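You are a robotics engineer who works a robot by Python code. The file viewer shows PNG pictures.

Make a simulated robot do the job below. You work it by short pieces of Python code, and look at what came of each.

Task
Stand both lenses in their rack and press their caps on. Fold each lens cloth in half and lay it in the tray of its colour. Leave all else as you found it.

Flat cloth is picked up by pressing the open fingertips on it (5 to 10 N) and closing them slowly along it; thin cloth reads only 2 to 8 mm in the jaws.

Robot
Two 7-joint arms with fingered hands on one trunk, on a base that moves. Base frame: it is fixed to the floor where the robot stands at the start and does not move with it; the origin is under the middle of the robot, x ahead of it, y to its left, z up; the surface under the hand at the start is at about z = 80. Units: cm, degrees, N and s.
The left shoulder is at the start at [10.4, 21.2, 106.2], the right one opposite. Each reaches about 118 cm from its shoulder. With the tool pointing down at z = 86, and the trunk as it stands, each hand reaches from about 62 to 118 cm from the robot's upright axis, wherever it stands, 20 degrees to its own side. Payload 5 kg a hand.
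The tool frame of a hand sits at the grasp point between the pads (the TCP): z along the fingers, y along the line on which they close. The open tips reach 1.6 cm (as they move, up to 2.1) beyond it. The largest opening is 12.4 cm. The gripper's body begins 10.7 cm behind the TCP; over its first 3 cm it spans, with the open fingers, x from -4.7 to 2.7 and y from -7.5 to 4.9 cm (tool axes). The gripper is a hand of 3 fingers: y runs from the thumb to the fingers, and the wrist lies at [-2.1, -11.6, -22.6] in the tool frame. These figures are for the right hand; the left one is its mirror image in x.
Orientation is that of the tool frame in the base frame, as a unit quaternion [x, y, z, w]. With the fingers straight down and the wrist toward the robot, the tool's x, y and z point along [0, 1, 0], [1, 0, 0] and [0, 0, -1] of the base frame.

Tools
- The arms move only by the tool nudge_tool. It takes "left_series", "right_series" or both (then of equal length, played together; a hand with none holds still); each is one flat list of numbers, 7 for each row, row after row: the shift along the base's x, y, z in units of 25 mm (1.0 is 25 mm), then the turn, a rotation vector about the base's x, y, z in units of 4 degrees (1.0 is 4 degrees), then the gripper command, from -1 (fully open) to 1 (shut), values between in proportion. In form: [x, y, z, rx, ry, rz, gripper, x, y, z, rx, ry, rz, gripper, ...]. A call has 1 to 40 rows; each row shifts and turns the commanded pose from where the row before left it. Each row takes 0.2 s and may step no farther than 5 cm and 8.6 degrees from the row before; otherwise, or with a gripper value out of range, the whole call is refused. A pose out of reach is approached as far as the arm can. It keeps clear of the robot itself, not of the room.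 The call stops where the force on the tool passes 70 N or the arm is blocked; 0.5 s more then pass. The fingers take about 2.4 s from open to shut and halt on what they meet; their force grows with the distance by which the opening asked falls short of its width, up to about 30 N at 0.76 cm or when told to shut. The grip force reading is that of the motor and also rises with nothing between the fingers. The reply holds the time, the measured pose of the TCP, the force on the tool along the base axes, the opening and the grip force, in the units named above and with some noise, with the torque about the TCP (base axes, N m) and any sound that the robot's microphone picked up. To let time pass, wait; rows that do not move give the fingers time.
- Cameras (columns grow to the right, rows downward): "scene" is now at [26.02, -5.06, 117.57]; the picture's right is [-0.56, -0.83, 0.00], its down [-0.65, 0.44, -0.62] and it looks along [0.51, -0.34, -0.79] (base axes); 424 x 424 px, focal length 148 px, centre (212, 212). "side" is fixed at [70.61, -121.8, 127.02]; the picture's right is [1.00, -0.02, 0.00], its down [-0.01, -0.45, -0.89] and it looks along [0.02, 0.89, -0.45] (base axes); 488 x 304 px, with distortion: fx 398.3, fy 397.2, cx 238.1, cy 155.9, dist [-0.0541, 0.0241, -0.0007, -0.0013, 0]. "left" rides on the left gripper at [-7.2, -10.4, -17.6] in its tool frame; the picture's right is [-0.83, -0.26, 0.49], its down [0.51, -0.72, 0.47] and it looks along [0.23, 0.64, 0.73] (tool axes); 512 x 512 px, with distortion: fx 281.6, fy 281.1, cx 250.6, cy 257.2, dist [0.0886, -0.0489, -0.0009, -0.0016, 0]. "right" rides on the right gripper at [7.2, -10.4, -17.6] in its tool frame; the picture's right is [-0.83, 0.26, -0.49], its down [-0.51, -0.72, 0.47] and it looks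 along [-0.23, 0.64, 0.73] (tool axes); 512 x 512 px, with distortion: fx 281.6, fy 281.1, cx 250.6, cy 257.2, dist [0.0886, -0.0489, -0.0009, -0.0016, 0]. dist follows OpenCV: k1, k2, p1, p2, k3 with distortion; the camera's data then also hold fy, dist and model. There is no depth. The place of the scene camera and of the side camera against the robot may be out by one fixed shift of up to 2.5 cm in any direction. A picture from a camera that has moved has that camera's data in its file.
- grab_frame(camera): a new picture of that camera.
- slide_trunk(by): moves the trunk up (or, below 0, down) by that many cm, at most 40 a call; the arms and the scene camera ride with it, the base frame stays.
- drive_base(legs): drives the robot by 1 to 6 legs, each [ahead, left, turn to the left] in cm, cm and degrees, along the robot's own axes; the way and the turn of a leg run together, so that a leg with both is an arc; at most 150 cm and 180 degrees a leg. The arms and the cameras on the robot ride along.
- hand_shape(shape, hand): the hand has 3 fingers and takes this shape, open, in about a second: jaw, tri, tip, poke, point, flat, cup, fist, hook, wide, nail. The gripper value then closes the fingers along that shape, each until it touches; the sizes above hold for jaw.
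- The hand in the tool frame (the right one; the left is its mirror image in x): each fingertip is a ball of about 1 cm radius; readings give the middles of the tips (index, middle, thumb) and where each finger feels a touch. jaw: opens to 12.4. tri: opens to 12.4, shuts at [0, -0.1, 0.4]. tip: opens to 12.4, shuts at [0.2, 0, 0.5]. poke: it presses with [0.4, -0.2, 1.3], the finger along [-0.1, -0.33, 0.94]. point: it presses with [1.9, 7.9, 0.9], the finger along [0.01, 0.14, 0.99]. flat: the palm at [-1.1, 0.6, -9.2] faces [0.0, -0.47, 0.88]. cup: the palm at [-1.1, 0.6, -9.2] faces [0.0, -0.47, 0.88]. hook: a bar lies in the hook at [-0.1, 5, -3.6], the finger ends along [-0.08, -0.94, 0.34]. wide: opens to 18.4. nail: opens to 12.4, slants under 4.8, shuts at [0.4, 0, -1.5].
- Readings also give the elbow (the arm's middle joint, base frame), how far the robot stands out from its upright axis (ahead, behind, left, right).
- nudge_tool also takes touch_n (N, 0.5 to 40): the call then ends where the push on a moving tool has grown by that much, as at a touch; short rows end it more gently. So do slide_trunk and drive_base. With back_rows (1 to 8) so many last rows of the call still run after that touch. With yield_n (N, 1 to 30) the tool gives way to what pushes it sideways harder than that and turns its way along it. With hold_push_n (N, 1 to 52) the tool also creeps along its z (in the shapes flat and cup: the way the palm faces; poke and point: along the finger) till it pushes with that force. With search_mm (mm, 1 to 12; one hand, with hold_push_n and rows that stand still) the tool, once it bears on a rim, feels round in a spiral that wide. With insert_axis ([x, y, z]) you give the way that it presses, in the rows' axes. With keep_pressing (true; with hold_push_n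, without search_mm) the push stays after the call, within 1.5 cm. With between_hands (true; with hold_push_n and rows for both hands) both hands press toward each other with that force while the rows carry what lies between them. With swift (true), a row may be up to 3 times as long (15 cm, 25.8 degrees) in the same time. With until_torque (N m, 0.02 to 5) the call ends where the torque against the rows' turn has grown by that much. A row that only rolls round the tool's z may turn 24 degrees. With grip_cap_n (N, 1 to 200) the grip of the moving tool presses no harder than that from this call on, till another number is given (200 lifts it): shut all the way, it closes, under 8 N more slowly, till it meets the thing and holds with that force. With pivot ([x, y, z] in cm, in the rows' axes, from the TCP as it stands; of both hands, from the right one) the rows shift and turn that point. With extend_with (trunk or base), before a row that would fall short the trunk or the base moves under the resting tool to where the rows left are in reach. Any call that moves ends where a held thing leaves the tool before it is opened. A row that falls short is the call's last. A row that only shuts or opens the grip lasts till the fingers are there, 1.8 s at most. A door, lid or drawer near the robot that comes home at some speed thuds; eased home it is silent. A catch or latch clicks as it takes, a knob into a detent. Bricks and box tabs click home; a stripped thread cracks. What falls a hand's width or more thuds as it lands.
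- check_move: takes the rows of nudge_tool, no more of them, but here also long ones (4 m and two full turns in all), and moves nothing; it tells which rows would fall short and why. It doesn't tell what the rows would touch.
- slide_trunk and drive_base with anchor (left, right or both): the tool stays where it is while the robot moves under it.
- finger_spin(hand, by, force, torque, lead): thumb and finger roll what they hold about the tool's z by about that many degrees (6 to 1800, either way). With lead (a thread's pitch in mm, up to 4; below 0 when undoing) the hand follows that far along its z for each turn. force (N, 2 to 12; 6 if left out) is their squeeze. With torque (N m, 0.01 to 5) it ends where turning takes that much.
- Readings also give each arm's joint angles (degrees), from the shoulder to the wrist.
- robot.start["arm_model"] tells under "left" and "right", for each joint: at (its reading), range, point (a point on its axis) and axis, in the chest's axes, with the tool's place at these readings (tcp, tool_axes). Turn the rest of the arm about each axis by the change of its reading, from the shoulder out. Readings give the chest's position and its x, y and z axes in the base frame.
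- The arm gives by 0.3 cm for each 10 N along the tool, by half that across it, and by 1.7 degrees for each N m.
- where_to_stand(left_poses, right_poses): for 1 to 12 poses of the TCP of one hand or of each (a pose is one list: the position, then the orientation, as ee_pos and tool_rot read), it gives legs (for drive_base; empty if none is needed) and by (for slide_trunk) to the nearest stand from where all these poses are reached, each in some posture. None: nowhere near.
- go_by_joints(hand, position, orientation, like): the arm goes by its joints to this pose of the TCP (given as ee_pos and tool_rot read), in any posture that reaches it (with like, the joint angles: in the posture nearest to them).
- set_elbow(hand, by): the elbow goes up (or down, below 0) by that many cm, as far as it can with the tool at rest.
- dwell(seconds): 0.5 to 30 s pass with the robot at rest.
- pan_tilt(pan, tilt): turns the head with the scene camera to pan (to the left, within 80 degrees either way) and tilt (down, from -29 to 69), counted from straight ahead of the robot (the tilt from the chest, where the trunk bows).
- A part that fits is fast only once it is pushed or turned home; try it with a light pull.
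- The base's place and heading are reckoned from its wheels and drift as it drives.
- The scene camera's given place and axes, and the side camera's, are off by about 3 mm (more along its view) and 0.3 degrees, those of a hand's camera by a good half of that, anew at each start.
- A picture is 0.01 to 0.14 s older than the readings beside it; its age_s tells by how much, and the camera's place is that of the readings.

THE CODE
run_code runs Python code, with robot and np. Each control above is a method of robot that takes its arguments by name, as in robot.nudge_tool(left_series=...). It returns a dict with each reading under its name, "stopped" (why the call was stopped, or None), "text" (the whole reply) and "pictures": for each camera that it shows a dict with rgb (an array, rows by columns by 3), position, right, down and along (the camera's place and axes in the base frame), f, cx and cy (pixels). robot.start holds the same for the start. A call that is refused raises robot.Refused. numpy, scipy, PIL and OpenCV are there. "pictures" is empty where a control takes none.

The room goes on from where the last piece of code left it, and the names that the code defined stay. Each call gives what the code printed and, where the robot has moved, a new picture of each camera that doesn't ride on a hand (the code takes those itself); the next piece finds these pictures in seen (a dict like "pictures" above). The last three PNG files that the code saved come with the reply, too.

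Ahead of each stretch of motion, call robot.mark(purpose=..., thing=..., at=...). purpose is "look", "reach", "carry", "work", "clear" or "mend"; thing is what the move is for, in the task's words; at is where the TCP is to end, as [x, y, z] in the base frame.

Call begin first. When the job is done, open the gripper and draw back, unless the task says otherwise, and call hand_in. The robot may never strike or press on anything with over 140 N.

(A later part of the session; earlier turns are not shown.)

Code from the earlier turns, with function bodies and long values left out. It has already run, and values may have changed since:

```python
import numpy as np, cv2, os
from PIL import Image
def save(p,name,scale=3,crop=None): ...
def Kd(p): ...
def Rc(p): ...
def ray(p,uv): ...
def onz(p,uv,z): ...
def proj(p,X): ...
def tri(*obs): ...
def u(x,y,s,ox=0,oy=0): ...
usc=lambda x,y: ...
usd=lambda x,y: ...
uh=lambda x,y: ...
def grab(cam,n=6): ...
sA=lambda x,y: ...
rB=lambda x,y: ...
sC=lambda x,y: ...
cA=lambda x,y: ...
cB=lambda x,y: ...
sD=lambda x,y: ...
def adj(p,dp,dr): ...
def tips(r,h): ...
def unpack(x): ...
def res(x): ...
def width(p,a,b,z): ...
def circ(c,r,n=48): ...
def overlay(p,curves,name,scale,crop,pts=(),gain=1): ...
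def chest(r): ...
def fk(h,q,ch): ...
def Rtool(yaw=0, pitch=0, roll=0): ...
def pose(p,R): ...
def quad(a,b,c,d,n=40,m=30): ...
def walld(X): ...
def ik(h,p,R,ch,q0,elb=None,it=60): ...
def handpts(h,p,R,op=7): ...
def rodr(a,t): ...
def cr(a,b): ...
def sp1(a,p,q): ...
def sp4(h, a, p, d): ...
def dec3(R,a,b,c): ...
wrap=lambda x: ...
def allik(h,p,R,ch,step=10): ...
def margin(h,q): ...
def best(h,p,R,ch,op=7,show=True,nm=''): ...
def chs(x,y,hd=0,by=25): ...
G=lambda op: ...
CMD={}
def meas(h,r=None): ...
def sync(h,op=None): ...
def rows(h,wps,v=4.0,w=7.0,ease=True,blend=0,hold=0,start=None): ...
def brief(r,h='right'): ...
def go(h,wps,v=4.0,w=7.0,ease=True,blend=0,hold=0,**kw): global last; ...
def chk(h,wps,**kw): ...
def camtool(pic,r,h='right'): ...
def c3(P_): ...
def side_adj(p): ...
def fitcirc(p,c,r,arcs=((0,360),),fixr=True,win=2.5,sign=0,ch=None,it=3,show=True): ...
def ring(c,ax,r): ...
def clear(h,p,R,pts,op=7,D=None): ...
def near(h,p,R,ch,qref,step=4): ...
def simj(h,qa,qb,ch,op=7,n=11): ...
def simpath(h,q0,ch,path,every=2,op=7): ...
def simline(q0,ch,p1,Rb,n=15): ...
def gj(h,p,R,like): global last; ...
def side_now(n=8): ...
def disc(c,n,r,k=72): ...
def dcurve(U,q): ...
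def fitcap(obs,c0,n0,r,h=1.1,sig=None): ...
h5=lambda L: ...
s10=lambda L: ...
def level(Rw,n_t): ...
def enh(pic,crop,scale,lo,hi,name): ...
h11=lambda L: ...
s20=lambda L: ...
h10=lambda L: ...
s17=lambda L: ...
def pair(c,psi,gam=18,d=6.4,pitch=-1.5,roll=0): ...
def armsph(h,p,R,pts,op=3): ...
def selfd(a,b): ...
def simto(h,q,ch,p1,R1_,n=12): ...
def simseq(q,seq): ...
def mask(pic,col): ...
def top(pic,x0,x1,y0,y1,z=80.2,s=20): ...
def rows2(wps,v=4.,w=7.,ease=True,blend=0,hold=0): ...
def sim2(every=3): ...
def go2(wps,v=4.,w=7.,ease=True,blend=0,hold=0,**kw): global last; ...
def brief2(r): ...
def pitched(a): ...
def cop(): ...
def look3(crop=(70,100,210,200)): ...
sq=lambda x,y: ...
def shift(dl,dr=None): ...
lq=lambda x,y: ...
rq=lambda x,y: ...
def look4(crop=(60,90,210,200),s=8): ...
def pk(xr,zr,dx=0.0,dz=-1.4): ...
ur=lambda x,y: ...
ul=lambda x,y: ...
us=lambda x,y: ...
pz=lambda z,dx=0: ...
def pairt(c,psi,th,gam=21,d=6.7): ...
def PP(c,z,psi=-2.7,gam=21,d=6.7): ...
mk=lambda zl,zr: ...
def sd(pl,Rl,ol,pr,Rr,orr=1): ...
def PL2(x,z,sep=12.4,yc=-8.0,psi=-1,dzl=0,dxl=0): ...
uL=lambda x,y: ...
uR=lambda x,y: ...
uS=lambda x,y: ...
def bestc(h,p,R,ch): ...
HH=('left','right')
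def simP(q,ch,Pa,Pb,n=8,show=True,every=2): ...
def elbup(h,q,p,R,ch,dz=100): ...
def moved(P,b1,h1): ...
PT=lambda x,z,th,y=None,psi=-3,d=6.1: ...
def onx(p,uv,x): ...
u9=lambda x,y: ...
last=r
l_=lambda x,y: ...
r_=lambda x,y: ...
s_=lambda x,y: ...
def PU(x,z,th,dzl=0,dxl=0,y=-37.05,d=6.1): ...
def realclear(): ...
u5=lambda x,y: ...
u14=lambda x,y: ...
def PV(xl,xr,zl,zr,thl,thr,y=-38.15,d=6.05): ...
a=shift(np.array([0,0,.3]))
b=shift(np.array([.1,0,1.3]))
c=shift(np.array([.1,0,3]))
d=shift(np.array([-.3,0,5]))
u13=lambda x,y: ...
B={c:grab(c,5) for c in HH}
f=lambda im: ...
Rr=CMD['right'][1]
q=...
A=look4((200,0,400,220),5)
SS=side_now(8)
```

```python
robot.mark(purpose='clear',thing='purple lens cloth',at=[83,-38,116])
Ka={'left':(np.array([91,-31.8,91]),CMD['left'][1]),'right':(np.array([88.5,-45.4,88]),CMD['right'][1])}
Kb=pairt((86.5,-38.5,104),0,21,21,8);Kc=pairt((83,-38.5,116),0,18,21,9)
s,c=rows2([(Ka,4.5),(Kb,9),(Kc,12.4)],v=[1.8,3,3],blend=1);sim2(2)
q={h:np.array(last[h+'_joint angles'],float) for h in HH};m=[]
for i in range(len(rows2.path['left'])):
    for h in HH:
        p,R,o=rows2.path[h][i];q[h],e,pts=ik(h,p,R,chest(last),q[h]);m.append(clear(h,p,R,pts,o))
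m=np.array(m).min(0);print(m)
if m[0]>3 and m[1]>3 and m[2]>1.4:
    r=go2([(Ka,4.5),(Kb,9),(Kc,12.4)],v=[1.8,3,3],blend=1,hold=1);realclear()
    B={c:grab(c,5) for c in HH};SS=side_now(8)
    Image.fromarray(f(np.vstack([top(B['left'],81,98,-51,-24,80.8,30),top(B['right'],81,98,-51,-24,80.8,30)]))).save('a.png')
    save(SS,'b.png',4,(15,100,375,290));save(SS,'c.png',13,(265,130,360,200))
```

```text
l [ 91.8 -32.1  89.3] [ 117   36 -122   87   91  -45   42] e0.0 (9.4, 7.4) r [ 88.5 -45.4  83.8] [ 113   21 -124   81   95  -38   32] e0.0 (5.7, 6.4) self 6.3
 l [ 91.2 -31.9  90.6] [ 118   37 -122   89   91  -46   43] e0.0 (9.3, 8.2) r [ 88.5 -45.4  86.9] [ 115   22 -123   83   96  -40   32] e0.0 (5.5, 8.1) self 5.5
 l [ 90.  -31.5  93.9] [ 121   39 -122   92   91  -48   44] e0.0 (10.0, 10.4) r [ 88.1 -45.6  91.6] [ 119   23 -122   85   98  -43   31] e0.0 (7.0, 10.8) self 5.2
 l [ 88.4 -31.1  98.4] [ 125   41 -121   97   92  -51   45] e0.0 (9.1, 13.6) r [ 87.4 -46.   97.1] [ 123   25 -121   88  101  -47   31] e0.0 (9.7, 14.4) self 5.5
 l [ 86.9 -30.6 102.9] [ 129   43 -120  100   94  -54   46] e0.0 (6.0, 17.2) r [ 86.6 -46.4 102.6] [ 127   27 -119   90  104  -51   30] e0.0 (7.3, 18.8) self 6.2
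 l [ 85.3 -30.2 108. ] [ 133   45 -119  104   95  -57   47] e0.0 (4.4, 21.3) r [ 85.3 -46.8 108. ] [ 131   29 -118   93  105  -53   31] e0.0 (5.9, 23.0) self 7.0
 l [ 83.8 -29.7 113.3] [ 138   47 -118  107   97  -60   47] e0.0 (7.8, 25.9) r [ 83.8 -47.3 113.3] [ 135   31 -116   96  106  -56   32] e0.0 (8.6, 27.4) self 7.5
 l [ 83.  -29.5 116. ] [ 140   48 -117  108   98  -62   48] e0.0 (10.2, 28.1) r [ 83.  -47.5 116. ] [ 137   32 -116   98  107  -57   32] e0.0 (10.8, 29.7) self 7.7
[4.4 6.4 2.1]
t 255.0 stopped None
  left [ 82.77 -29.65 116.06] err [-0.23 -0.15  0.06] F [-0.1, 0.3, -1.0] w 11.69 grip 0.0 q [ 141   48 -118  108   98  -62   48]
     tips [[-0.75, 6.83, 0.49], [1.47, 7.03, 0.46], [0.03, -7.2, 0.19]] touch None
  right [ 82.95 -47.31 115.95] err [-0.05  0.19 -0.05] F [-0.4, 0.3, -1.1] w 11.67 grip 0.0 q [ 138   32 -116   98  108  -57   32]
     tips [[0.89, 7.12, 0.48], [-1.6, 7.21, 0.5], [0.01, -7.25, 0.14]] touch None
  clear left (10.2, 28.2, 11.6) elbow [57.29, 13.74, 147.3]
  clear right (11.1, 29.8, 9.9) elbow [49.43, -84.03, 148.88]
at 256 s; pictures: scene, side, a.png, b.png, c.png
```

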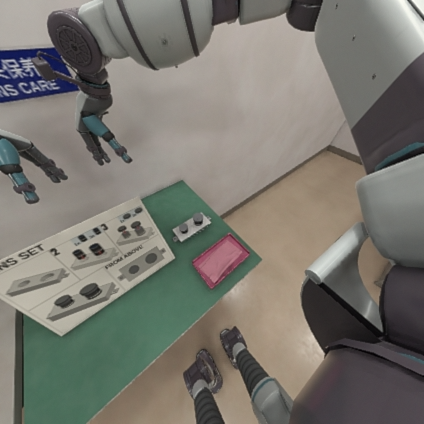

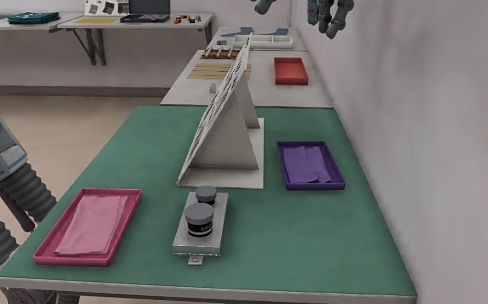

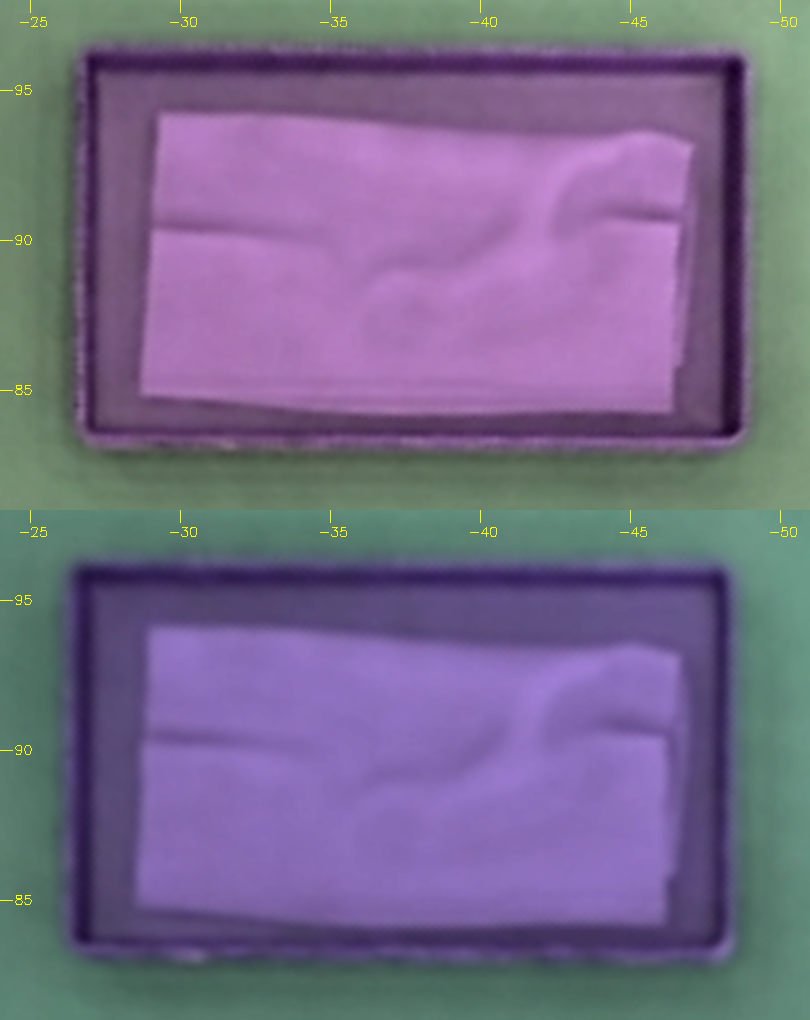

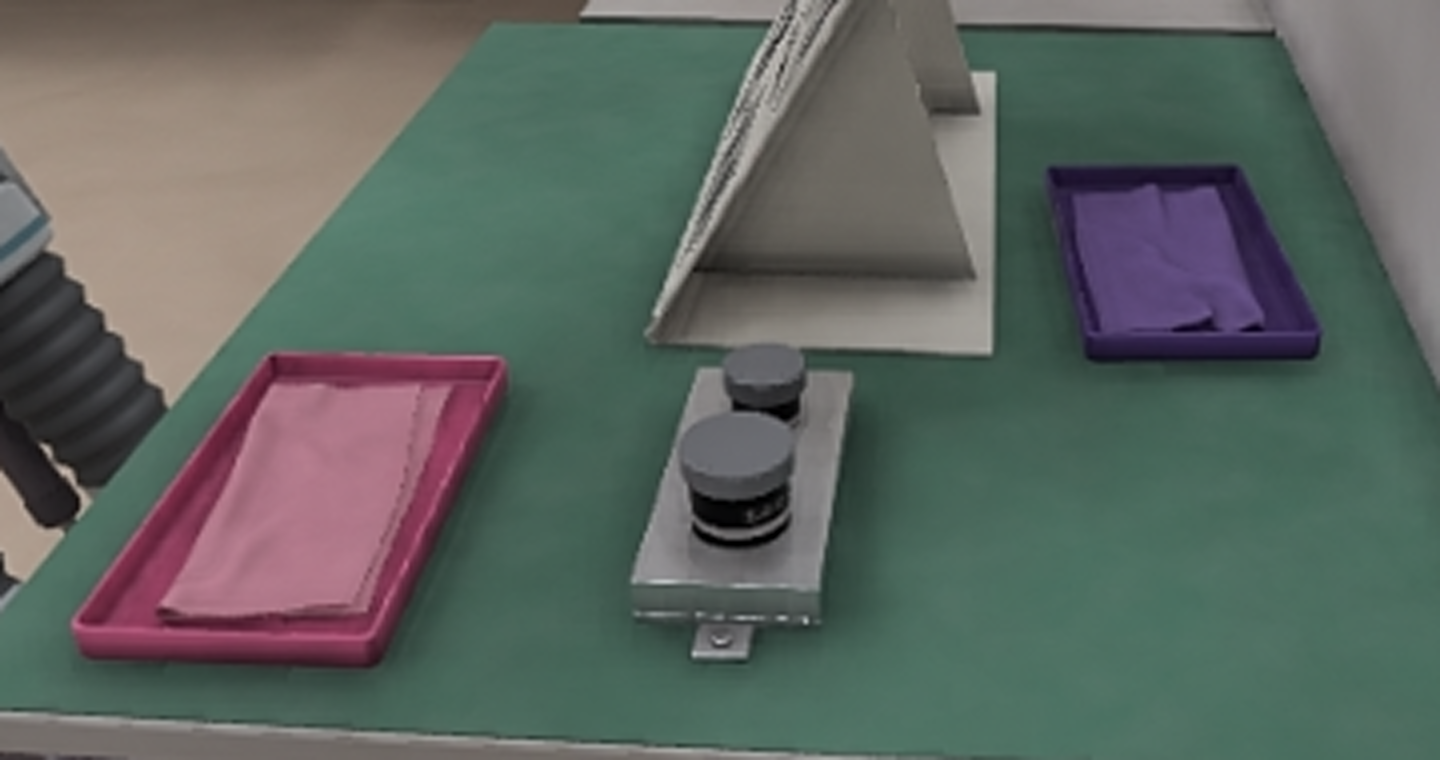

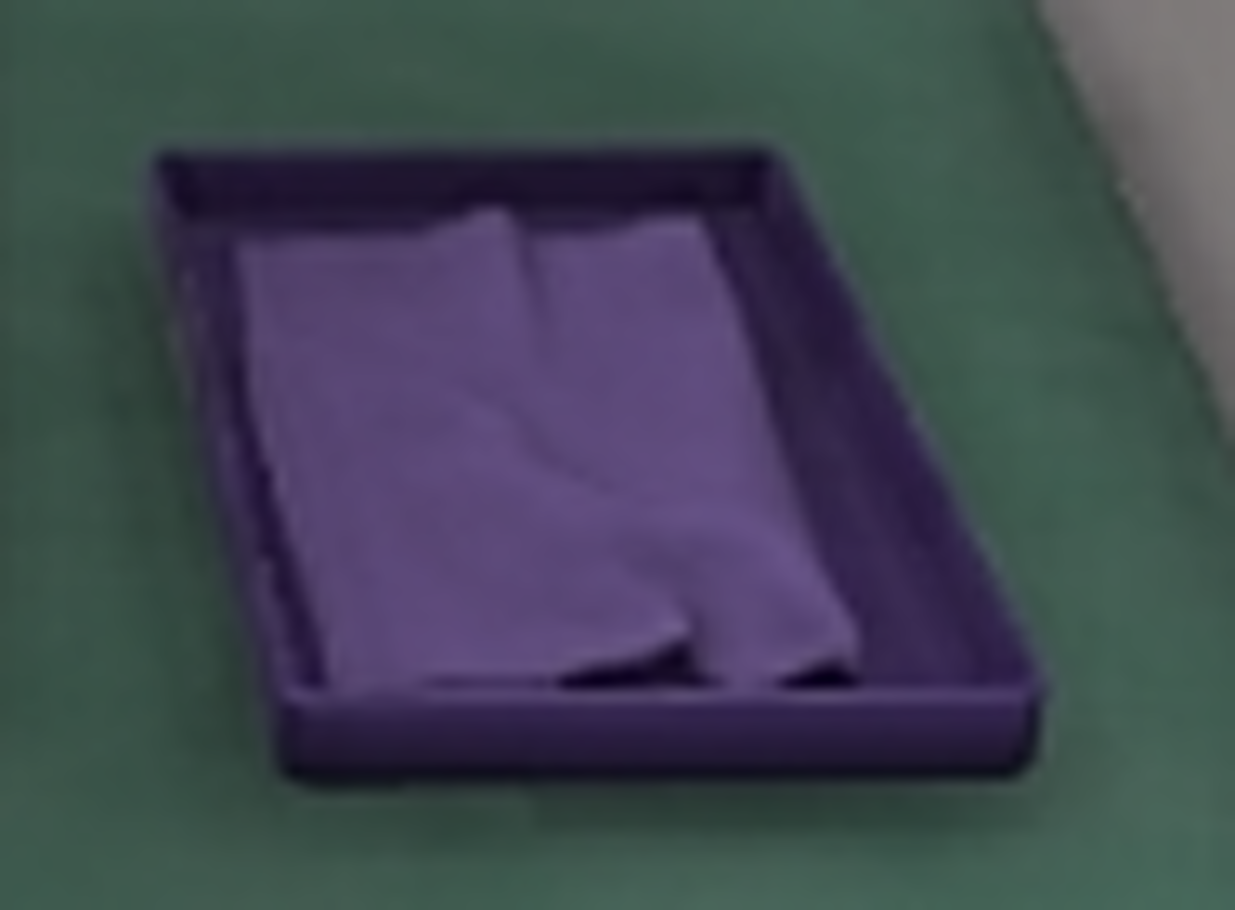

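```python
a=robot.start['pictures']['side']['rgb'];b=grab('side',8)['rgb']
d=np.clip(np.abs(a.astype(float)-b.astype(float)*a[230:280,250:380].mean()/b[230:280,250:380].mean())*4,0,255).astype(np.uint8)
Image.fromarray(cv2.resize(np.vstack([a,b,d]),None,fx=1.8,fy=1.8,interpolation=cv2.INTER_CUBIC)).save('a.png')
```

```text
at 258 s; pictures: a.png
```

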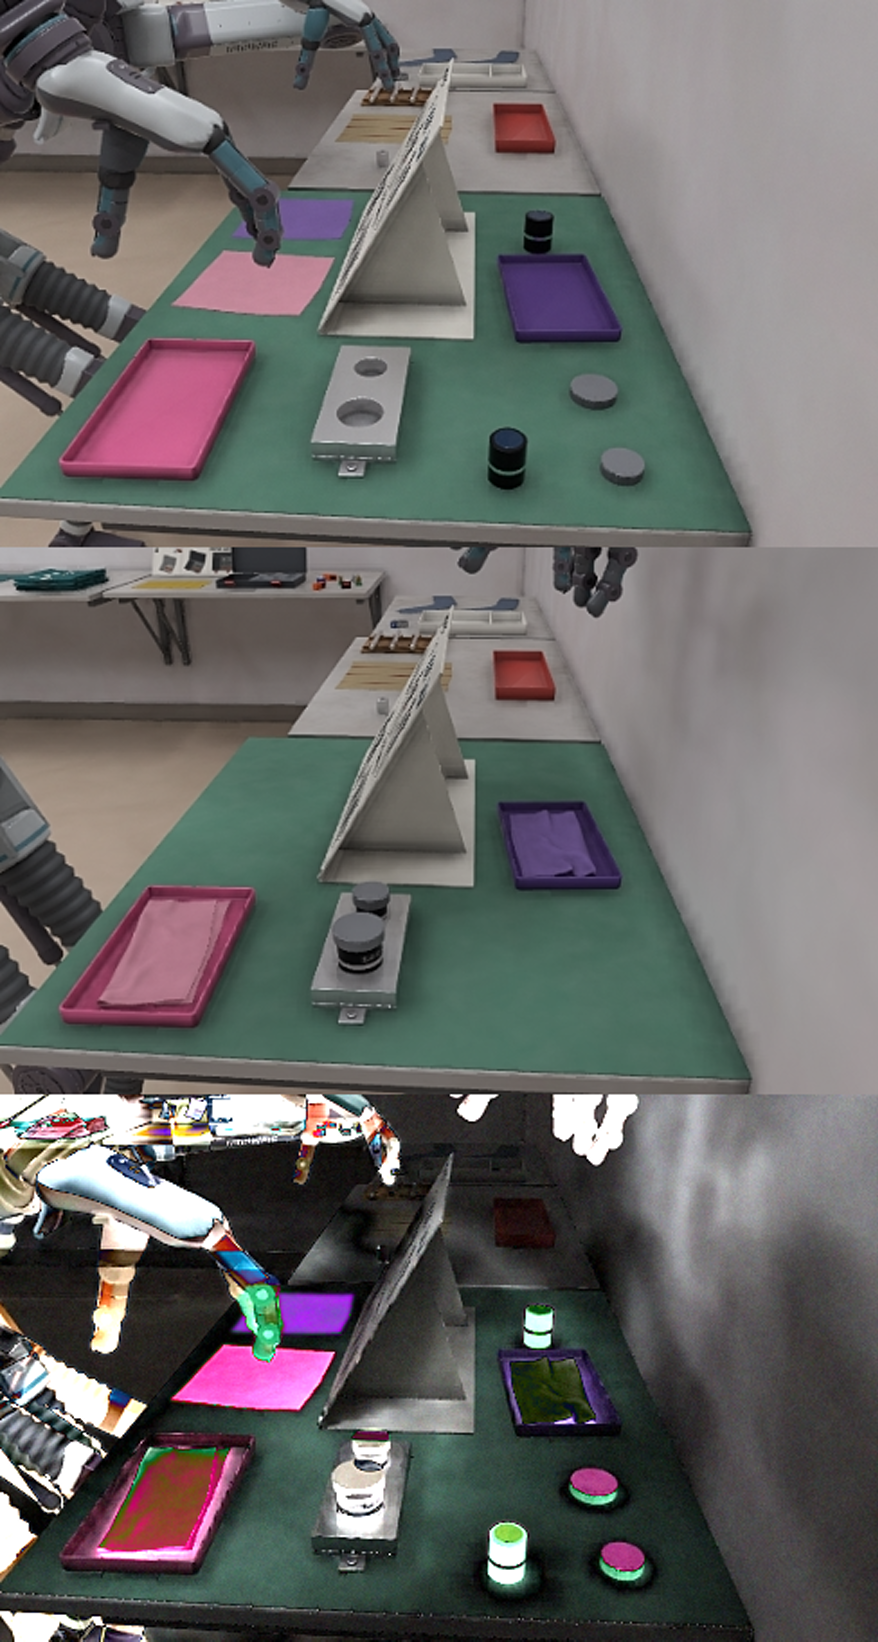

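Request:
hand_in()

```text
Handed in.
```

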